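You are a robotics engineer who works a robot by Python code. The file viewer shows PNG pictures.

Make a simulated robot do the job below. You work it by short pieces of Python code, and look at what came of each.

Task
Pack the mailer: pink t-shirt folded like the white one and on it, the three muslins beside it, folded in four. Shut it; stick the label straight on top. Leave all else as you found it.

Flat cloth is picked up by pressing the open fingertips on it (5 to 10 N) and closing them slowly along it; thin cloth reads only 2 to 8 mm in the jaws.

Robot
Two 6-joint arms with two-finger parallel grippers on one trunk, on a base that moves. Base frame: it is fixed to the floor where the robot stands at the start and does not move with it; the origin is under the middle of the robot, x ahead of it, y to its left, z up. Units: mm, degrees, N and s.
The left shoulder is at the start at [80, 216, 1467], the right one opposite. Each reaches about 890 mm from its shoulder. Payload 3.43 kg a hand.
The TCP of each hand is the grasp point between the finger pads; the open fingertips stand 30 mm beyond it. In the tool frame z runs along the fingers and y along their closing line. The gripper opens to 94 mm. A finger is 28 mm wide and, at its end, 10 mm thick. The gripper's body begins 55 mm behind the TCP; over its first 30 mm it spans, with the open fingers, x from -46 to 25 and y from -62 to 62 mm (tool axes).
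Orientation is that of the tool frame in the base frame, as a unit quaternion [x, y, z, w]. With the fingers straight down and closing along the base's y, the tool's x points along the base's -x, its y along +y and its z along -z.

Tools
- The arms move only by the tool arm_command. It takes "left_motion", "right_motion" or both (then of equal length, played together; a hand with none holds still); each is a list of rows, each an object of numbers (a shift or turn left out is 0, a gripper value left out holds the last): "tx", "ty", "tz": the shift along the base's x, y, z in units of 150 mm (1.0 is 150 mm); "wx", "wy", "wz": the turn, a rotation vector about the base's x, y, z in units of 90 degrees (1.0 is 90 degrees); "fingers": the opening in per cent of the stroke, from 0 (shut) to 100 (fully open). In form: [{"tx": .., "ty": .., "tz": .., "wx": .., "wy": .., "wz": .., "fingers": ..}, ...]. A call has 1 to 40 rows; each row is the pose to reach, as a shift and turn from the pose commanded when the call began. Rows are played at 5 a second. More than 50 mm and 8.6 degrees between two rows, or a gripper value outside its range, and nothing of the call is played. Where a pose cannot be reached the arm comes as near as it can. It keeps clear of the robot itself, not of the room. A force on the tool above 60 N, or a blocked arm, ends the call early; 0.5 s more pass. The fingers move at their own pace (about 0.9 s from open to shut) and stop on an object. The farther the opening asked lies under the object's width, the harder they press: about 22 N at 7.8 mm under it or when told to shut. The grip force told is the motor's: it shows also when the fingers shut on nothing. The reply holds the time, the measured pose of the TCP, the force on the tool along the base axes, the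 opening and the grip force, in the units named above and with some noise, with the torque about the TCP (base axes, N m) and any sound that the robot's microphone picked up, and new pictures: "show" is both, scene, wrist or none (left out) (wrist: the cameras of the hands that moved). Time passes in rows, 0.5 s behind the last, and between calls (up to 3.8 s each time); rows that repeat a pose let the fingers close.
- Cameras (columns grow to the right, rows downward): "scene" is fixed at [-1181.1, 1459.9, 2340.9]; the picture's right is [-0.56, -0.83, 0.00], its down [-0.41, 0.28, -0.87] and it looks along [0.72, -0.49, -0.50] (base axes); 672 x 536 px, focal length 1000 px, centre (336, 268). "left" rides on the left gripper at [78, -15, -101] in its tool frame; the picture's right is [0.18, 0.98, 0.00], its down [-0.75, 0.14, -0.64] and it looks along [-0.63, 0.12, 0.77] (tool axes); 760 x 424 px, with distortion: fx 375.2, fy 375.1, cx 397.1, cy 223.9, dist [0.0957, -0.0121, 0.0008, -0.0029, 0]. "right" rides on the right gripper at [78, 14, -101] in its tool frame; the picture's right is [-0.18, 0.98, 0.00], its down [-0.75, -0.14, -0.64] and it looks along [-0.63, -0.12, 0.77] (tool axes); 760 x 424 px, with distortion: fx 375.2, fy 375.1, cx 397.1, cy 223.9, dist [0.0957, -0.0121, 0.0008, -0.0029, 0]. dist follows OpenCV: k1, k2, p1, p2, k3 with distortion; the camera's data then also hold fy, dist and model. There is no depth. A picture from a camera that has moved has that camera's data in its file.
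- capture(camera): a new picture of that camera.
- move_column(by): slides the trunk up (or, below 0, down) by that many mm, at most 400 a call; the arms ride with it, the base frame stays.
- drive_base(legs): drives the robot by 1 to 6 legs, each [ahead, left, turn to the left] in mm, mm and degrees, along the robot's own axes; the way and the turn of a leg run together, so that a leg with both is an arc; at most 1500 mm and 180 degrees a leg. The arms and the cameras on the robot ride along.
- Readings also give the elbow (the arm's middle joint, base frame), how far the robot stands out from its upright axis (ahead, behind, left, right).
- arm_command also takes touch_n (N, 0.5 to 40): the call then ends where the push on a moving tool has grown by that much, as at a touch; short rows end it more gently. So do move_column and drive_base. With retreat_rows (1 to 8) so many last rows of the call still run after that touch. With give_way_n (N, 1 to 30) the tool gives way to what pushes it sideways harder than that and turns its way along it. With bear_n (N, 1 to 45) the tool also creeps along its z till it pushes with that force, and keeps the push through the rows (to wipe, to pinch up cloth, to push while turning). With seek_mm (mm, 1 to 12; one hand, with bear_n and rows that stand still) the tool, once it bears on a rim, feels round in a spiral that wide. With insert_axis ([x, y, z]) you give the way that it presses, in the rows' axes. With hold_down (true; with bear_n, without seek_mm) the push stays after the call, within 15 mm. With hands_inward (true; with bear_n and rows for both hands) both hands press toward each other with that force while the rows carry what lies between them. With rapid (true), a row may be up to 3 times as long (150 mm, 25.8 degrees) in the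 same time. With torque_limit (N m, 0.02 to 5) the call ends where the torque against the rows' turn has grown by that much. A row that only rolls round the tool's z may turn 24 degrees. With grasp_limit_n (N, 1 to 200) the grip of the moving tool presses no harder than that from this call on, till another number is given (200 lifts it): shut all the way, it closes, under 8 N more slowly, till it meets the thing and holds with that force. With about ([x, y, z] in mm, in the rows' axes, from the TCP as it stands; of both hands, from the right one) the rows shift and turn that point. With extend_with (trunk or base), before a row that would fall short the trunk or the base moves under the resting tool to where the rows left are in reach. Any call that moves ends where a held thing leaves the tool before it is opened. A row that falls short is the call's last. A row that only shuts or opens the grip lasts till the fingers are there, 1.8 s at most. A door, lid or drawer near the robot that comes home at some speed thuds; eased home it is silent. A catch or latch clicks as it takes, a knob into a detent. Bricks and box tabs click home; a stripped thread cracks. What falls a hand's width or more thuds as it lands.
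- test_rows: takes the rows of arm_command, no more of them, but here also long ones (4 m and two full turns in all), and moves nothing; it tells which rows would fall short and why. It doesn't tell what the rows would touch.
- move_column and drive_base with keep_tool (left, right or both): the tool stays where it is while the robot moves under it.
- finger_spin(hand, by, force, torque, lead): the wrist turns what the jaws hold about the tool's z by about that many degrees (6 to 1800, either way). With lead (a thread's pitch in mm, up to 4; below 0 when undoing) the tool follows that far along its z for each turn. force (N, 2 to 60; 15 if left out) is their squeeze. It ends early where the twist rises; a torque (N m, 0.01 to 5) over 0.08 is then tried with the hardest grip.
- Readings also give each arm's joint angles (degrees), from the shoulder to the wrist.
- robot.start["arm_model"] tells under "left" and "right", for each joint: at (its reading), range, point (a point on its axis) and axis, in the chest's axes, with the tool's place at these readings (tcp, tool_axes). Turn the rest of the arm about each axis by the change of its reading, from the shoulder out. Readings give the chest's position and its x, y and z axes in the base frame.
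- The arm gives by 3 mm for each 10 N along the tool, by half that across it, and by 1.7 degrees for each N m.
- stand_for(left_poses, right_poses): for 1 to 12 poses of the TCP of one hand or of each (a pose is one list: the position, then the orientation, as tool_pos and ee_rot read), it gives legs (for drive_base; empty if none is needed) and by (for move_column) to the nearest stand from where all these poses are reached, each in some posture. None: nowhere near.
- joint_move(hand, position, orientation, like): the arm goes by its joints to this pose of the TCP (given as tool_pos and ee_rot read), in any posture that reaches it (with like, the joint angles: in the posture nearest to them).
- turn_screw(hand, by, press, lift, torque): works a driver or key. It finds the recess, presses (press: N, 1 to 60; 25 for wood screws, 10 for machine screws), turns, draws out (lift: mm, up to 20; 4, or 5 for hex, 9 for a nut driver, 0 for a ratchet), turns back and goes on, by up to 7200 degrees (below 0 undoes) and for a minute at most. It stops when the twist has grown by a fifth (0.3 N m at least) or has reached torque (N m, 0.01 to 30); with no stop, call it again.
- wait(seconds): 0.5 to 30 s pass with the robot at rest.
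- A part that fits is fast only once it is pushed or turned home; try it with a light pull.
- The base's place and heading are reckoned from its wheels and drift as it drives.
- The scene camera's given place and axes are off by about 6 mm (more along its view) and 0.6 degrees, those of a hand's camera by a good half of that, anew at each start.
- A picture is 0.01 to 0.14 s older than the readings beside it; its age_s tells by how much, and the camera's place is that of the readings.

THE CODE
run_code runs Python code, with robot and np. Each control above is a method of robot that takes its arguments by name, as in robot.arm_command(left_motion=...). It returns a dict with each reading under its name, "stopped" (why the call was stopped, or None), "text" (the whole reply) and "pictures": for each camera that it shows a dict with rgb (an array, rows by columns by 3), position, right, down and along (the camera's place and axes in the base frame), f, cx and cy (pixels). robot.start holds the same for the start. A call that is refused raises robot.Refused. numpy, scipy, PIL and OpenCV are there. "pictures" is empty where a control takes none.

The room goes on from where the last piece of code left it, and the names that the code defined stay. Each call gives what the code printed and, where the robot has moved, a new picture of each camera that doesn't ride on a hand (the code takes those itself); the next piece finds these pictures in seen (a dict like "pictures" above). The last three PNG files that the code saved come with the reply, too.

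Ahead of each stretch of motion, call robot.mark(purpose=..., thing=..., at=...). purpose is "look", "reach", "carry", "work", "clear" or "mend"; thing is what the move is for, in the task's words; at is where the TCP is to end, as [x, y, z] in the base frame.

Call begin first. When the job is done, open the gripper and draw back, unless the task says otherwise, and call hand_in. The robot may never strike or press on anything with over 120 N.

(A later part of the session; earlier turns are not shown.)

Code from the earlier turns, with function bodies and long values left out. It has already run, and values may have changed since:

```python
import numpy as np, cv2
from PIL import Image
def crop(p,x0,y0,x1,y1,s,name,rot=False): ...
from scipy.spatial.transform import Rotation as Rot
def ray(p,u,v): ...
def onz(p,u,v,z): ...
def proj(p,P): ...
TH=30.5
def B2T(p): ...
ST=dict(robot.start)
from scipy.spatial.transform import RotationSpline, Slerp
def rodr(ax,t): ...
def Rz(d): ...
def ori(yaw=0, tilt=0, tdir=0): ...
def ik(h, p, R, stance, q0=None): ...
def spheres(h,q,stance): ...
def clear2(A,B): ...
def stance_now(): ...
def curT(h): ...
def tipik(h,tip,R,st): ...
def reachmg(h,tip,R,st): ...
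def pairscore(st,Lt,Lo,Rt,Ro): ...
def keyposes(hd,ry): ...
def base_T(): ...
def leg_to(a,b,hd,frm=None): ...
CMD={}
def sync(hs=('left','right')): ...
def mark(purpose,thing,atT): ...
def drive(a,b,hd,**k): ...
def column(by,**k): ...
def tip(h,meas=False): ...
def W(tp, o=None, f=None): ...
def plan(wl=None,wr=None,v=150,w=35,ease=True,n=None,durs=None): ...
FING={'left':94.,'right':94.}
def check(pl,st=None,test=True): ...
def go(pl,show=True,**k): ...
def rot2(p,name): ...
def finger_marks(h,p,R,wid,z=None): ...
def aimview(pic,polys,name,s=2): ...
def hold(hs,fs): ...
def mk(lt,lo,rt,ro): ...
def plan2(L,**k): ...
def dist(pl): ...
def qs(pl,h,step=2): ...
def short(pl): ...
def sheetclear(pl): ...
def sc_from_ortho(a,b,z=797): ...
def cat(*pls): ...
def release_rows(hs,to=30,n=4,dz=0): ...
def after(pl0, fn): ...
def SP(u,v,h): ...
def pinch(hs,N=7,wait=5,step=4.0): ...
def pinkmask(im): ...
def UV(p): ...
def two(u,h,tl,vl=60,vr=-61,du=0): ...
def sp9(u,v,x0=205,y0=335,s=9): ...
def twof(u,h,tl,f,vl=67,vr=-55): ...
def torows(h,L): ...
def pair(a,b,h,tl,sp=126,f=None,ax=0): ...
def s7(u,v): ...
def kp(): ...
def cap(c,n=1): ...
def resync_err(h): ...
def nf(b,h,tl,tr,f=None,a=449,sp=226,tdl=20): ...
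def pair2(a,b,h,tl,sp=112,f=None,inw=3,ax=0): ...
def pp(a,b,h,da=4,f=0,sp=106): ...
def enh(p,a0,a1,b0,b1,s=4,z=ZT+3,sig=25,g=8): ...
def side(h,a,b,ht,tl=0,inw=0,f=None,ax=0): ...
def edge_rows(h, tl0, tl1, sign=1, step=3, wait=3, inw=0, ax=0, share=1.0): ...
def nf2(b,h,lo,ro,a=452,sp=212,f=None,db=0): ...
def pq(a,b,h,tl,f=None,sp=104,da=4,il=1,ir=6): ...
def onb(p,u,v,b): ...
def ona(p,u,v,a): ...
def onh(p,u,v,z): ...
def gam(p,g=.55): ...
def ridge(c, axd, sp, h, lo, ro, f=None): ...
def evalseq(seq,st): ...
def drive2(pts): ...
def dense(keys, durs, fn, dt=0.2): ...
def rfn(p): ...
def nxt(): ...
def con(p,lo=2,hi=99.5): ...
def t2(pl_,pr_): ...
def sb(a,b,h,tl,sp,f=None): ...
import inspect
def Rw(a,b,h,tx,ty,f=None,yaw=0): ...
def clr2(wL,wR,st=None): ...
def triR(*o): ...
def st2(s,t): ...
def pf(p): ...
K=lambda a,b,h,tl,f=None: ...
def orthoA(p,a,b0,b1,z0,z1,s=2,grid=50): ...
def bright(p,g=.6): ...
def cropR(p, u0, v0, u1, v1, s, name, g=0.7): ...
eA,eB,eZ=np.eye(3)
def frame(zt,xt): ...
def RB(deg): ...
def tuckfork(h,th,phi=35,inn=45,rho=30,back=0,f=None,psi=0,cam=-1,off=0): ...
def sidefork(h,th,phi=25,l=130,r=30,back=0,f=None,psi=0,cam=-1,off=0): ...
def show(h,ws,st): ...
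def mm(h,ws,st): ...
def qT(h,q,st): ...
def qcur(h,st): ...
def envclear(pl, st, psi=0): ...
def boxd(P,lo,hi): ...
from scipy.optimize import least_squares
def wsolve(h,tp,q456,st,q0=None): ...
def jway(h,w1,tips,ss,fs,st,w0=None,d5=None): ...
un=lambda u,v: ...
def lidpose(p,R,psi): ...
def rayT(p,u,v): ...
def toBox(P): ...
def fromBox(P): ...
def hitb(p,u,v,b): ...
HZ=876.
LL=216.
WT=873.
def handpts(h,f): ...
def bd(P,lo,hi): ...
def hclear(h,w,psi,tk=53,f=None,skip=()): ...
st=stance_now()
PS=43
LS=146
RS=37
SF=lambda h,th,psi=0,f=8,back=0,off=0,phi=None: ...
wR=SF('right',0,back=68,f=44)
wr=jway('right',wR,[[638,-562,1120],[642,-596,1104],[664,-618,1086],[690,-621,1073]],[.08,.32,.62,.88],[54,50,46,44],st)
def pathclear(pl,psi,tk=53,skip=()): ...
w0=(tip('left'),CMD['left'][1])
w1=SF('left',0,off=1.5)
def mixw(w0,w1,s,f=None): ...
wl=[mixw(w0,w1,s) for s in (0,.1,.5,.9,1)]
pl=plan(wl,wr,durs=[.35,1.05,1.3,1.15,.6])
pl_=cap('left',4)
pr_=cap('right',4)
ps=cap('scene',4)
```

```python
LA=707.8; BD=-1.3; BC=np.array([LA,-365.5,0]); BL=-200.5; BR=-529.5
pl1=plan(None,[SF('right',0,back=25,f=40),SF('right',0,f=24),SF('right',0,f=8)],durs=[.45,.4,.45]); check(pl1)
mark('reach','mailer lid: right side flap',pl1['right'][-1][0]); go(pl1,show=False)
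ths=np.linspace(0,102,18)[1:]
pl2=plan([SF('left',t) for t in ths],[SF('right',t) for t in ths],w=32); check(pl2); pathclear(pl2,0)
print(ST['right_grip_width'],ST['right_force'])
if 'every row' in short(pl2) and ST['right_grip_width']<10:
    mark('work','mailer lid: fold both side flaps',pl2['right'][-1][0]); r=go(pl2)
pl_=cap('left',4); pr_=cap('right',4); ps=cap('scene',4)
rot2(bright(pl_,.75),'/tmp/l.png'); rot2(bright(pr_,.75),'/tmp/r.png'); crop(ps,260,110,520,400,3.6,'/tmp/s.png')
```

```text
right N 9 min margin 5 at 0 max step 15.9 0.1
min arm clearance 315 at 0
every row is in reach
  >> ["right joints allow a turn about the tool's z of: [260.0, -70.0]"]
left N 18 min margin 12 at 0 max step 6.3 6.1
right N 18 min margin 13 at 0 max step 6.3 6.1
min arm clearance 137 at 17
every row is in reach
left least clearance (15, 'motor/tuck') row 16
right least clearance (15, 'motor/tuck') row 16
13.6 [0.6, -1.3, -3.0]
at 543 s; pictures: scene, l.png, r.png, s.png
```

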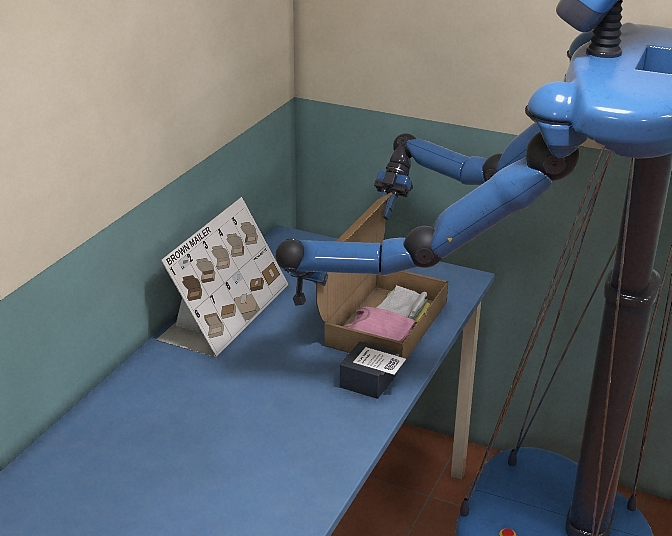

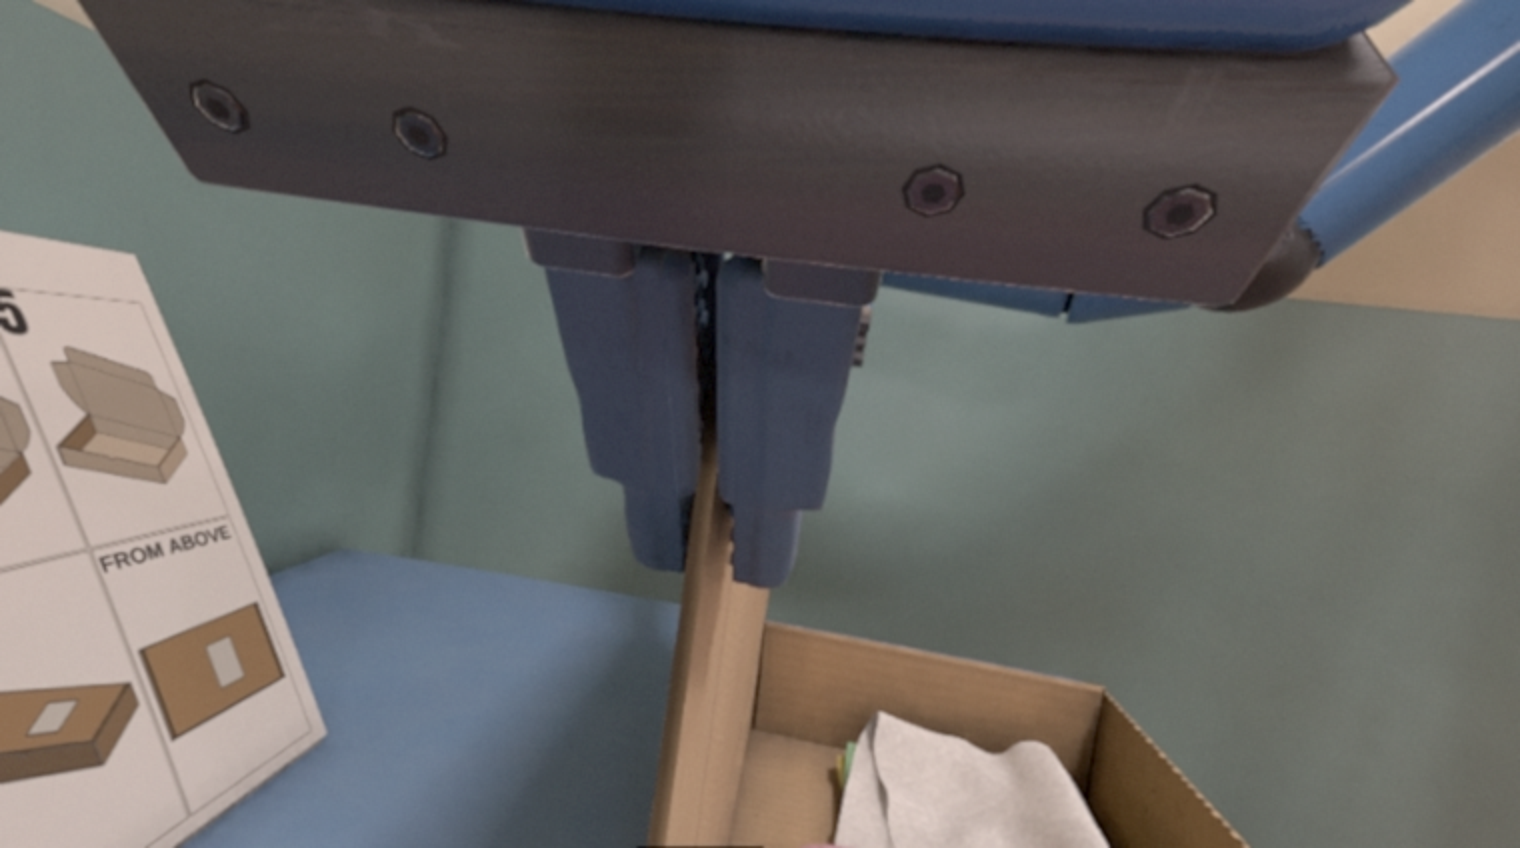

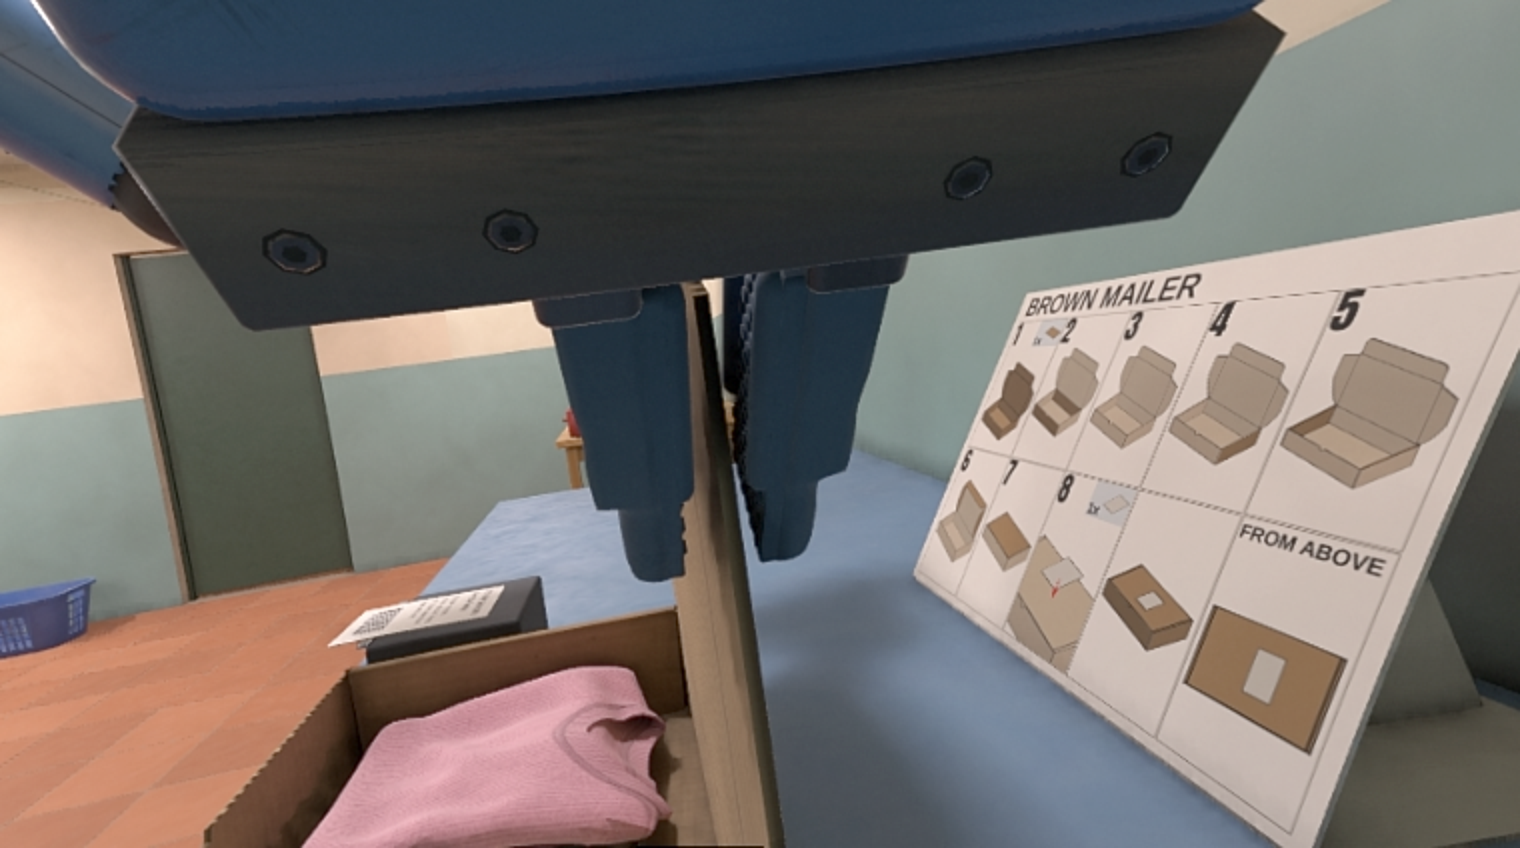

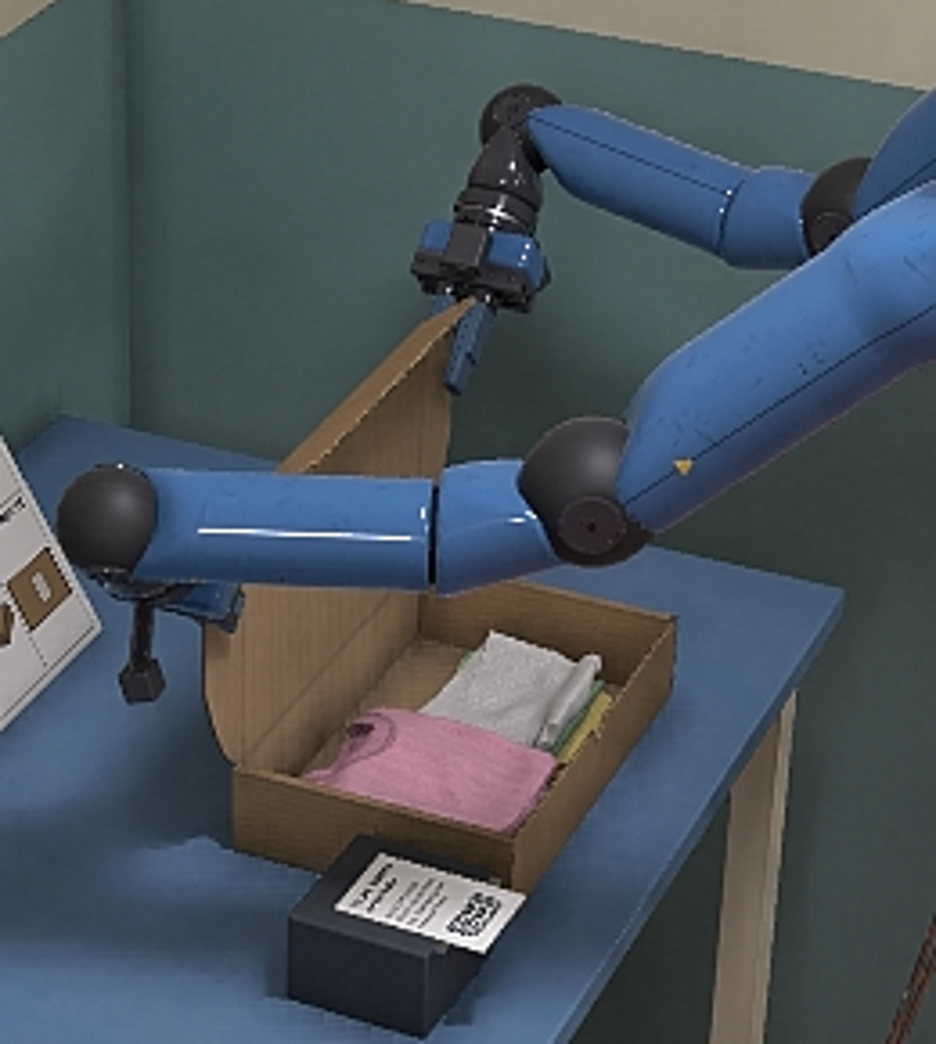

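```python
FING['right']=13.6
pl2=plan([SF('left',t) for t in ths],[SF('right',t) for t in ths],w=32)
pl2['right']=[(p,R,8.) for p,R,f in pl2['right']]
mark('work','mailer lid: fold both side flaps',pl2['right'][-1][0]); r=go(pl2)
pl_=cap('left',4); pr_=cap('right',4); ps=cap('scene',4)
rot2(bright(pl_,.75),'/tmp/l.png'); rot2(bright(pr_,.75),'/tmp/r.png'); crop(ps,260,110,520,400,3.6,'/tmp/s.png')
```

```text
t 546.5 stopped None base [266.3, -293.7, 30.9] chest [268.7, -293.6, 1472.7]
  left T [ 653.5 -210.5 1044.2] F [2.7 5.5 1.5] w 9.1 gf 3.6 q [-11.3, 0.5, 0.0, 109.3, -17.1, -65.7, 22.4]
  right T [ 646.2 -518.2 1044. ] F [-1.8 -4.6  3.3] w 6.6 gf 22.3 q [-19.4, 1.4, 0.0, 108.3, -25.8, -69.8, 33.8]
  >> ["left joints allow a turn about the tool's z of: [190.0, -150.0]", "right joints allow a turn about the tool's z of: [130.0, -200.0]"]
at 547 s; pictures: scene, l.png, r.png, s.png
```

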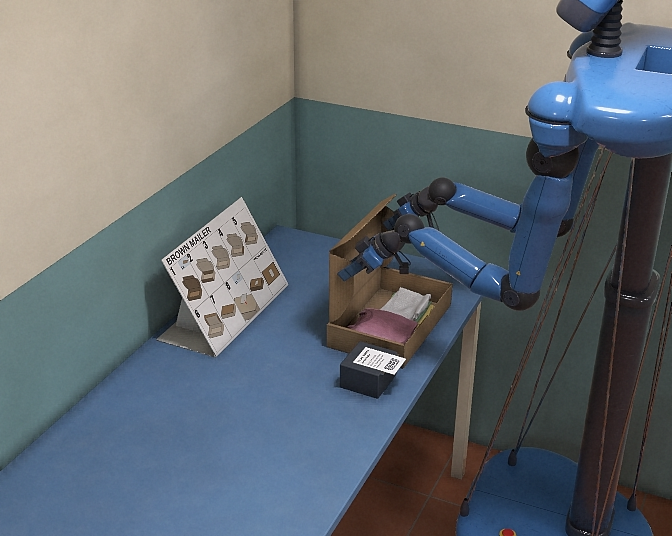

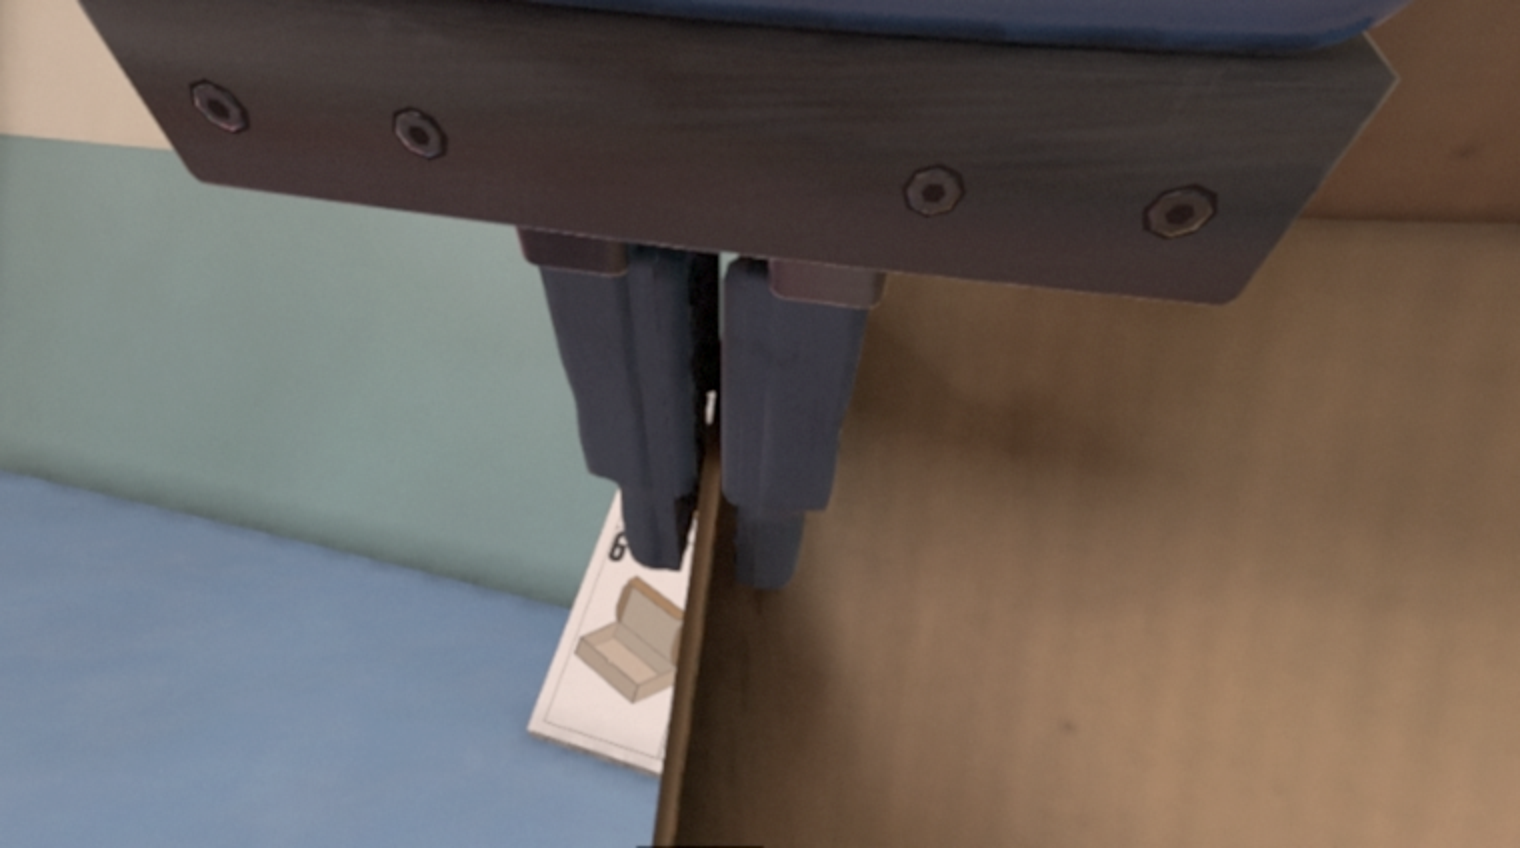

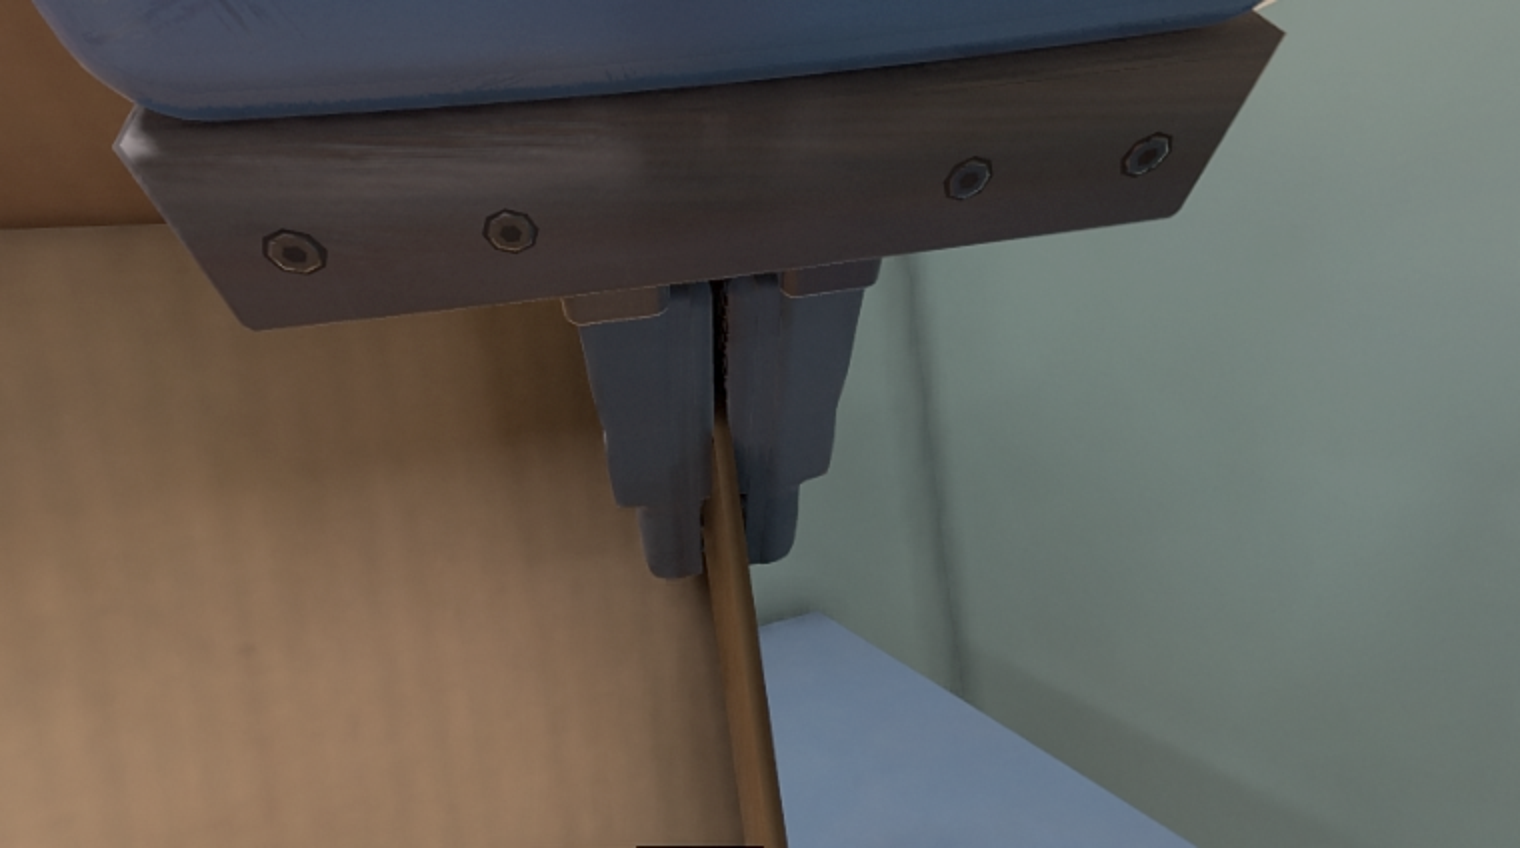

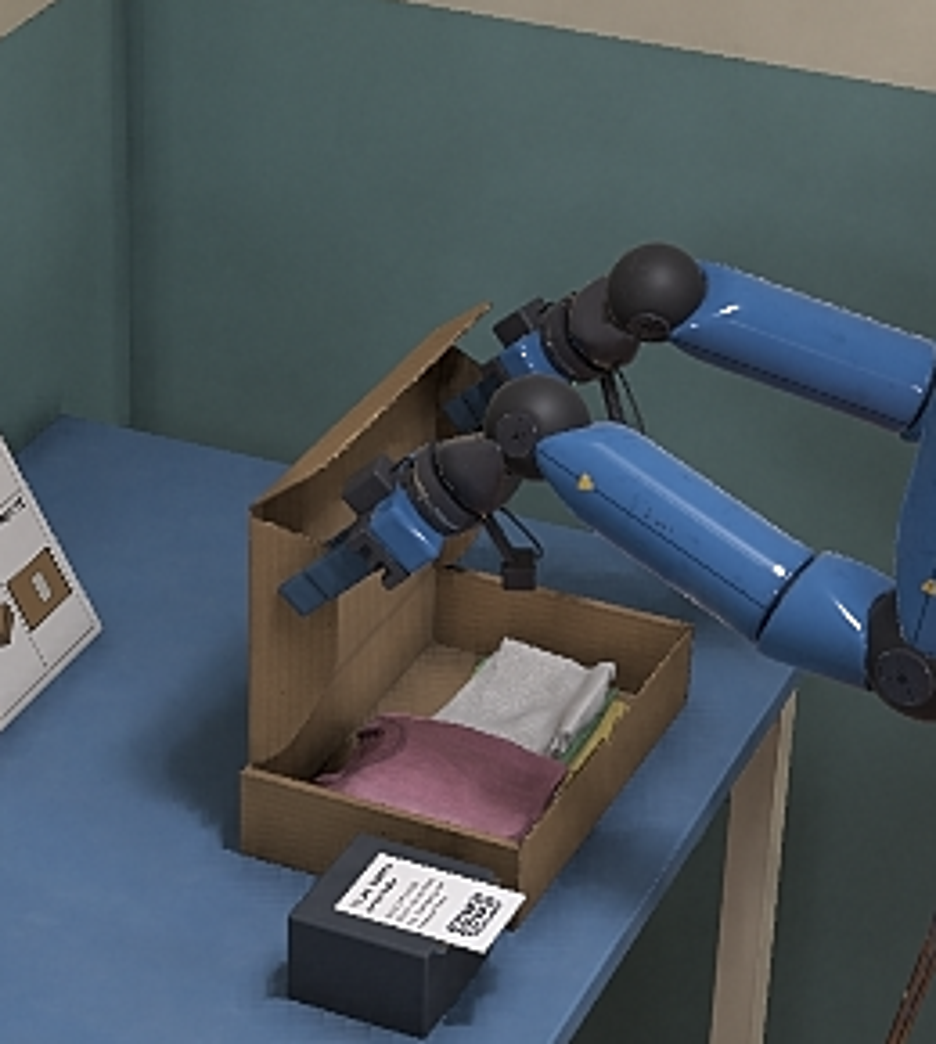

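```python
ps=cap('scene',16); p0s=robot.start['pictures']['scene']
print(np.round(ps['position']-p0s['position'],2))
x0,y0,x1,y1=315,255,460,370; S=9
A=np.array(Image.fromarray(bright(p0s,.7)['rgb'][y0:y1,x0:x1]).resize(((x1-x0)*S,(y1-y0)*S),Image.BICUBIC))
B=np.array(Image.fromarray(bright(ps,.7)['rgb'][y0:y1,x0:x1]).resize(((x1-x0)*S,(y1-y0)*S),Image.BICUBIC))
Image.fromarray(A).save('/tmp/l.png'); Image.fromarray(B).save('/tmp/r.png')
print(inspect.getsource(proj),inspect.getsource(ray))
```

```text
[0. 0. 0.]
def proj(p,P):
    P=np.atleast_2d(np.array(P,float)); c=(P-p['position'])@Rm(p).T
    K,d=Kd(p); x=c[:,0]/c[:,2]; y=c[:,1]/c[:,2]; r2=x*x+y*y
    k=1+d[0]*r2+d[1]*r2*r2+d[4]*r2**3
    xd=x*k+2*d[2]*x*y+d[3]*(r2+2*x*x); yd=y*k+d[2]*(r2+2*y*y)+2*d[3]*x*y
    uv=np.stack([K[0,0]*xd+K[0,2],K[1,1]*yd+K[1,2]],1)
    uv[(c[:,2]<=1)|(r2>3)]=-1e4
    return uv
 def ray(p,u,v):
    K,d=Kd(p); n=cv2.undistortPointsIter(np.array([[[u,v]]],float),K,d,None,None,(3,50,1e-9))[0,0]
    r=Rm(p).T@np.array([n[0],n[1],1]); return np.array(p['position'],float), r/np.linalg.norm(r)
at 547 s; pictures: l.png, r.png
```

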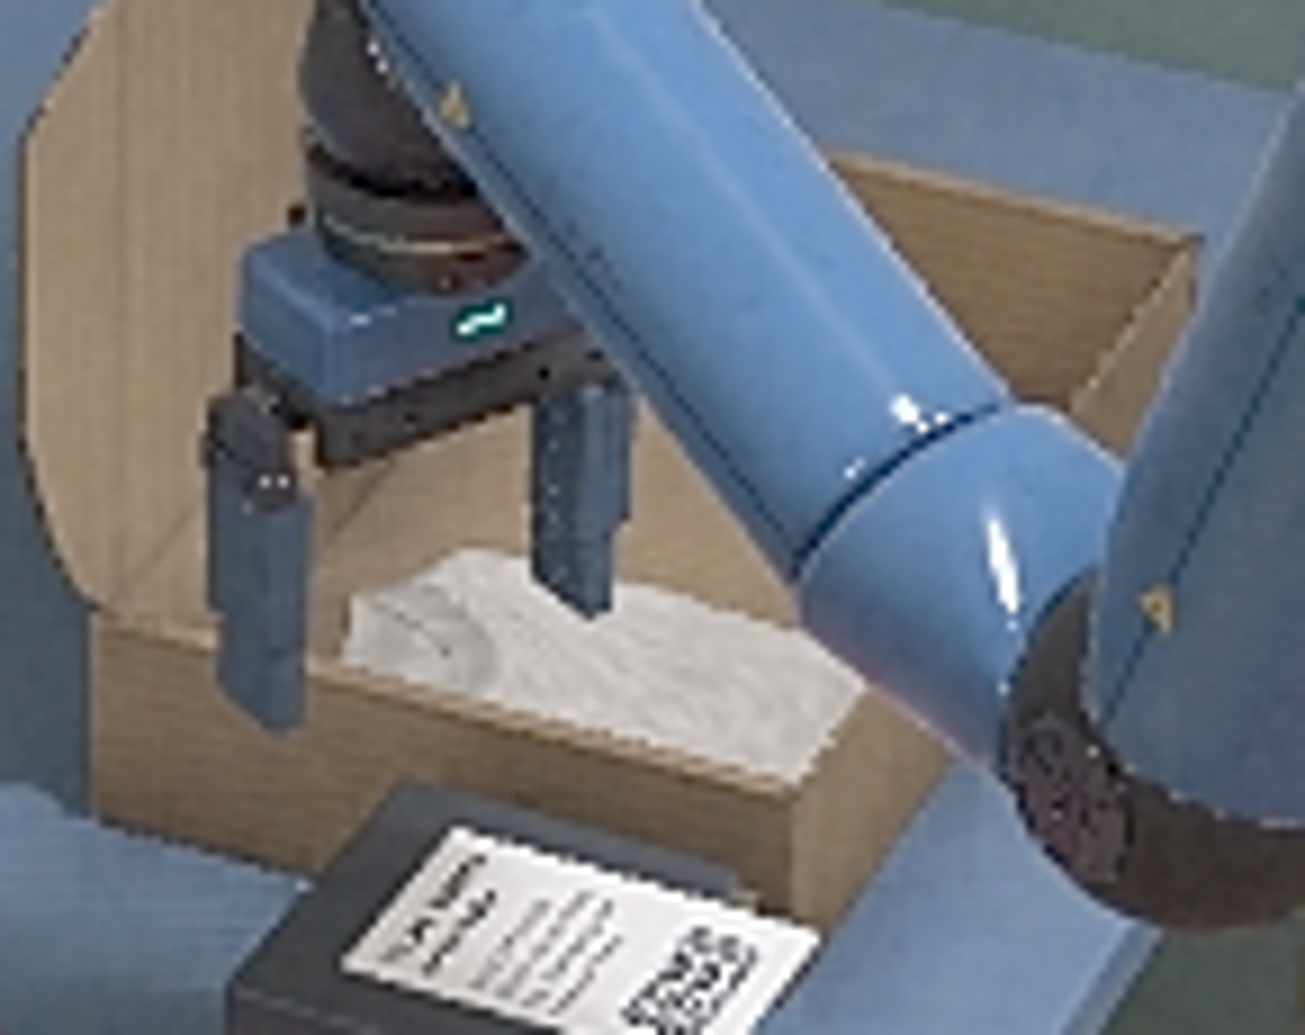

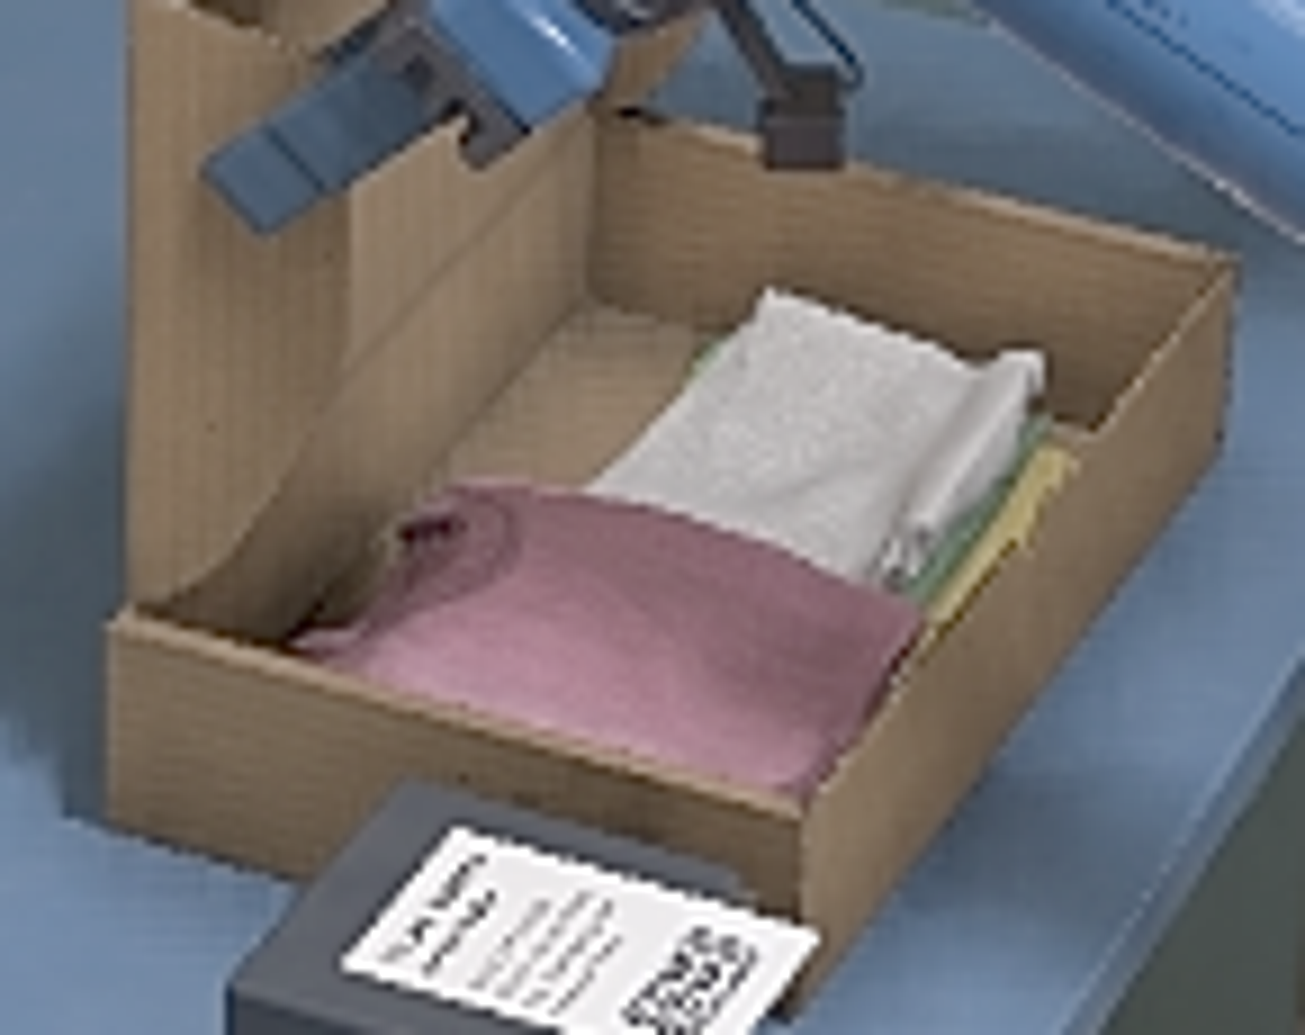

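```python
pp=lambda u,v:(x0+u/9-.5,y0+v/9-.5)
P0=[];P1=[]
for (a_,b_,zz) in [((92,622),(110,628),873),((92,815),(108,820),801),((794,792),(805,822),873),((1203,236),(1240,257),873)]:
    q0=B2T(onz(p0s,*pp(*a_),zz)); q1=B2T(onz(ps,*pp(*b_),zz)); P0.append(q0); P1.append(q1); print(q0.round(1),(q1-q0).round(1))
P0=np.array(P0);P1=np.array(P1)
Hs=np.array([(P0[0,0]+P0[1,0])/2-3,(P0[2,1]+P0[3,1])/2,0])
f=least_squares(lambda x:((P0-Hs)@Rz(x[2]).T+Hs+[x[0],x[1],0]-P1)[:,:2].ravel(),[0,0,0]); print(f.x,f.fun.round(1))
# robot's own parts in the scene picture, to tie the two frames
for h in('left','right'):
    p,R=curT(h); print(h,tip(h,True).round(1),Rz(TH).T@np.array(ST[h+'_force']),ST[h+'_moment'])
Image.fromarray(orthoA(bright(pl_),700,-420,-150,900,1120,3)).save('/tmp/l.png')
Image.fromarray(orthoA(bright(pr_),690,-580,-310,900,1120,3)).save('/tmp/r.png')
```

```text
[ 708.1 -160.5  873. ] [-6.3  0.6  0. ]
[ 710.1 -163.8  801. ] [-5.5  0.3  0. ]
[ 485.6 -166.3  873. ] [-8.6 12.8  0. ]
[ 485.2 -514.1  873. ] [-15.1   7.3   0. ]
[-11.6   2.   -1.7] [ 0.1  1.2 -0.7  1.5  2.3 -4.2 -1.7  1.5]
left [ 675.1 -206.3 1023.8] [2.7 5.5 1.5] [-0.41, 0.42, -0.1]
right [ 667.6 -523.5 1023.6] [-1.8 -4.6  3.3] [0.07, -0.35, -0.32]
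at 547 s; pictures: l.png, r.png
```

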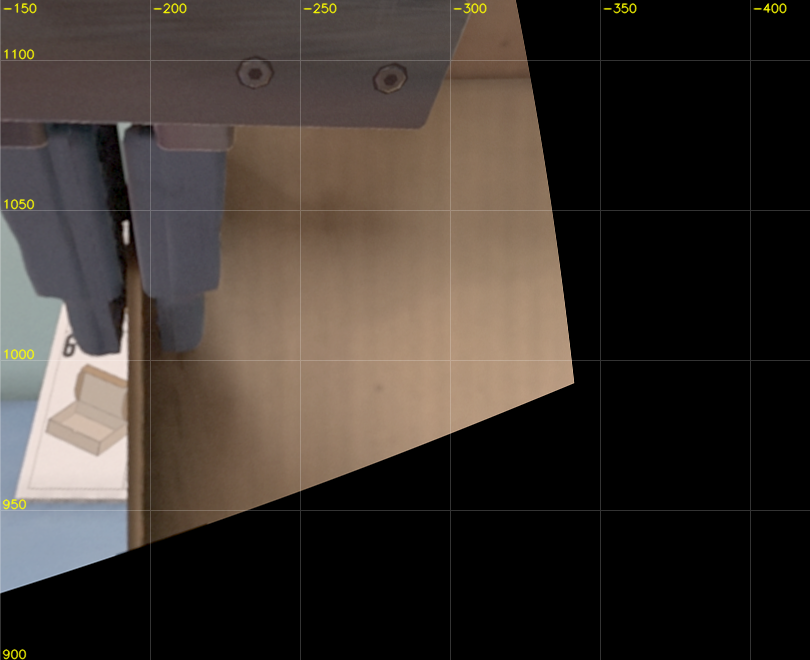

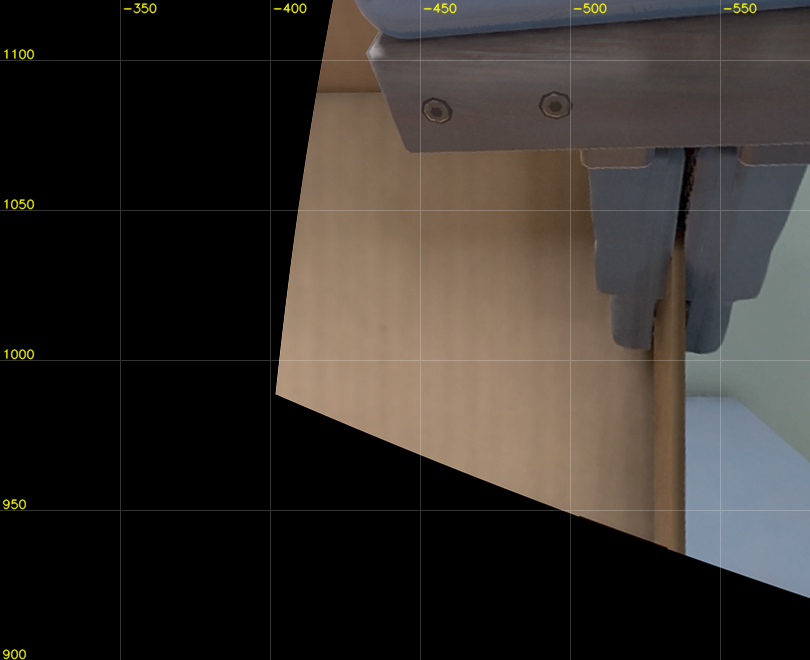

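```python
LA=695.7; BD=-2.8; BC=np.array([LA,-363.5,0]); BL=-363.5+164.5; BR=-363.5-164.5
def hclear(h,w,psi,tk=53,f=None,skip=(),all_=False):
    tp,R,ff=w; p=tp-30*R[:,2]; out={}
    for k,Q in handpts(h,ff if f is None else f).items():
        PT_=p+Q@R.T; P=(PT_-BC)@Rz(BD)+BC; H=np.array([LA,0,HZ]); L=(P-H)@RB(psi); T=(L-[0,0,LL])@RB(tk)
        D=dict(box=bd(P,[LA-223,BC[1]-178,790],[LA+1.5,BC[1]+178,WT]),table=bd(PT_,[412,-730,760],[1160,870,801]),disp=bd(PT_,[455,-138,790],[600,-15,870]),lid=bd(L,[-1.5,BR,0],[1.5,BL,LL]),tuck=bd(T,[-1.5,BR+2,0],[1.5,BL-2,65]))
        for n,d in D.items():
            if (k,n) not in skip: out[k+'/'+n]=float(d.min())
    if all_: return {k:round(v) for k,v in out.items() if v<25}
    k=min(out,key=out.get); return round(out[k]),k
def swing(w,dpsi,f=None):
    ax=Rz(BD)@eB; H=np.array([LA,BC[1],HZ]); M=rodr(ax,np.radians(-dpsi))
    return W(H+M@(w[0]-H),M@w[1],w[2] if f is None else f)
G0={h:(tip(h),CMD[h][1],8) for h in('left','right')}
for h in G0:
    print(h,toBox(G0[h][0]).round(1)-[LA,0,HZ])
    for p_ in (0,25,35,40,44,48,52): print('  ',p_,hclear(h,swing(G0[h],p_),p_,all_=True))
```

```text
left [ -28.1 -208.6  146. ]
   0 {'fing/lid': 14, 'motor/tuck': 8}
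   25 {'fing/lid': 14, 'motor/tuck': 8}
   35 {'fing/lid': 14, 'motor/tuck': 8}
   40 {'fing/lid': 14, 'motor/tuck': 8, 'cam/box': 19}
   44 {'fing/lid': 14, 'motor/tuck': 8, 'cam/box': 12}
   48 {'fing/lid': 14, 'motor/tuck': 8, 'cam/box': 11}
   52 {'fing/lid': 14, 'motor/tuck': 8, 'cam/box': 9, 'cam/table': 19}
right [ -19.9 -522.1  146. ]
   0 {'fing/lid': 6, 'body/tuck': 24, 'motor/tuck': 4}
   25 {'fing/lid': 6, 'body/tuck': 24, 'motor/tuck': 4}
   35 {'fing/lid': 6, 'body/tuck': 24, 'motor/tuck': 4}
   40 {'fing/lid': 6, 'body/tuck': 24, 'motor/tuck': 4, 'cam/box': 17}
   44 {'fing/lid': 6, 'body/tuck': 24, 'motor/tuck': 4, 'cam/box': 11}
   48 {'fing/lid': 6, 'body/tuck': 24, 'motor/tuck': 4, 'cam/box': 7}
   52 {'fing/lid': 6, 'body/tuck': 24, 'motor/tuck': 4, 'cam/box': 6, 'cam/table': 23}
at 547 s; pictures: none, as the robot has not moved
```

```python
ps_=np.linspace(0,30,7)[1:]
pl=plan([swing(G0['left'],p) for p in ps_],[swing(G0['right'],p) for p in ps_],w=16); check(pl)
mark('work','mailer lid: lower it with the side flaps held in',swing(G0['right'],48)[0]-30*swing(G0['right'],48)[1][:,2])
r=go(pl)
pl_=cap('left',4); pr_=cap('right',4); ps=cap('scene',8)
rot2(bright(pl_,.7),'/tmp/l.png'); rot2(bright(pr_,.7),'/tmp/r.png'); crop(bright(ps,.8),305,200,485,380,6,'/tmp/s.png')
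```

```text
left N 12 min margin 36 at 2 max step 8.6 2.8
right N 12 min margin 37 at 2 max step 8.5 2.8
min arm clearance 137 at 0
every row is in reach
t 549.3 stopped None base [266.3, -293.7, 30.9] chest [268.0, -293.8, 1472.7]
  left T [ 576.3 -207.   998. ] F [3.6 6.1 5.2] w 9.4 gf 4.7 q [-16.2, -19.2, 0.0, 102.7, -71.2, -24.1, 82.3]
  right T [ 568.4 -513.5 1002.1] F [ 1.3 -5.2  3.5] w 6.6 gf 21.8 q [-31.2, -16.5, 0.0, 101.0, -77.1, -42.9, 90.0]
  >> ["left joints allow a turn about the tool's z of: [250.0, -90.0]", "right joints allow a turn about the tool's z of: [80.0, -260.0]"]
at 549 s; pictures: scene, l.png, r.png, s.png
```

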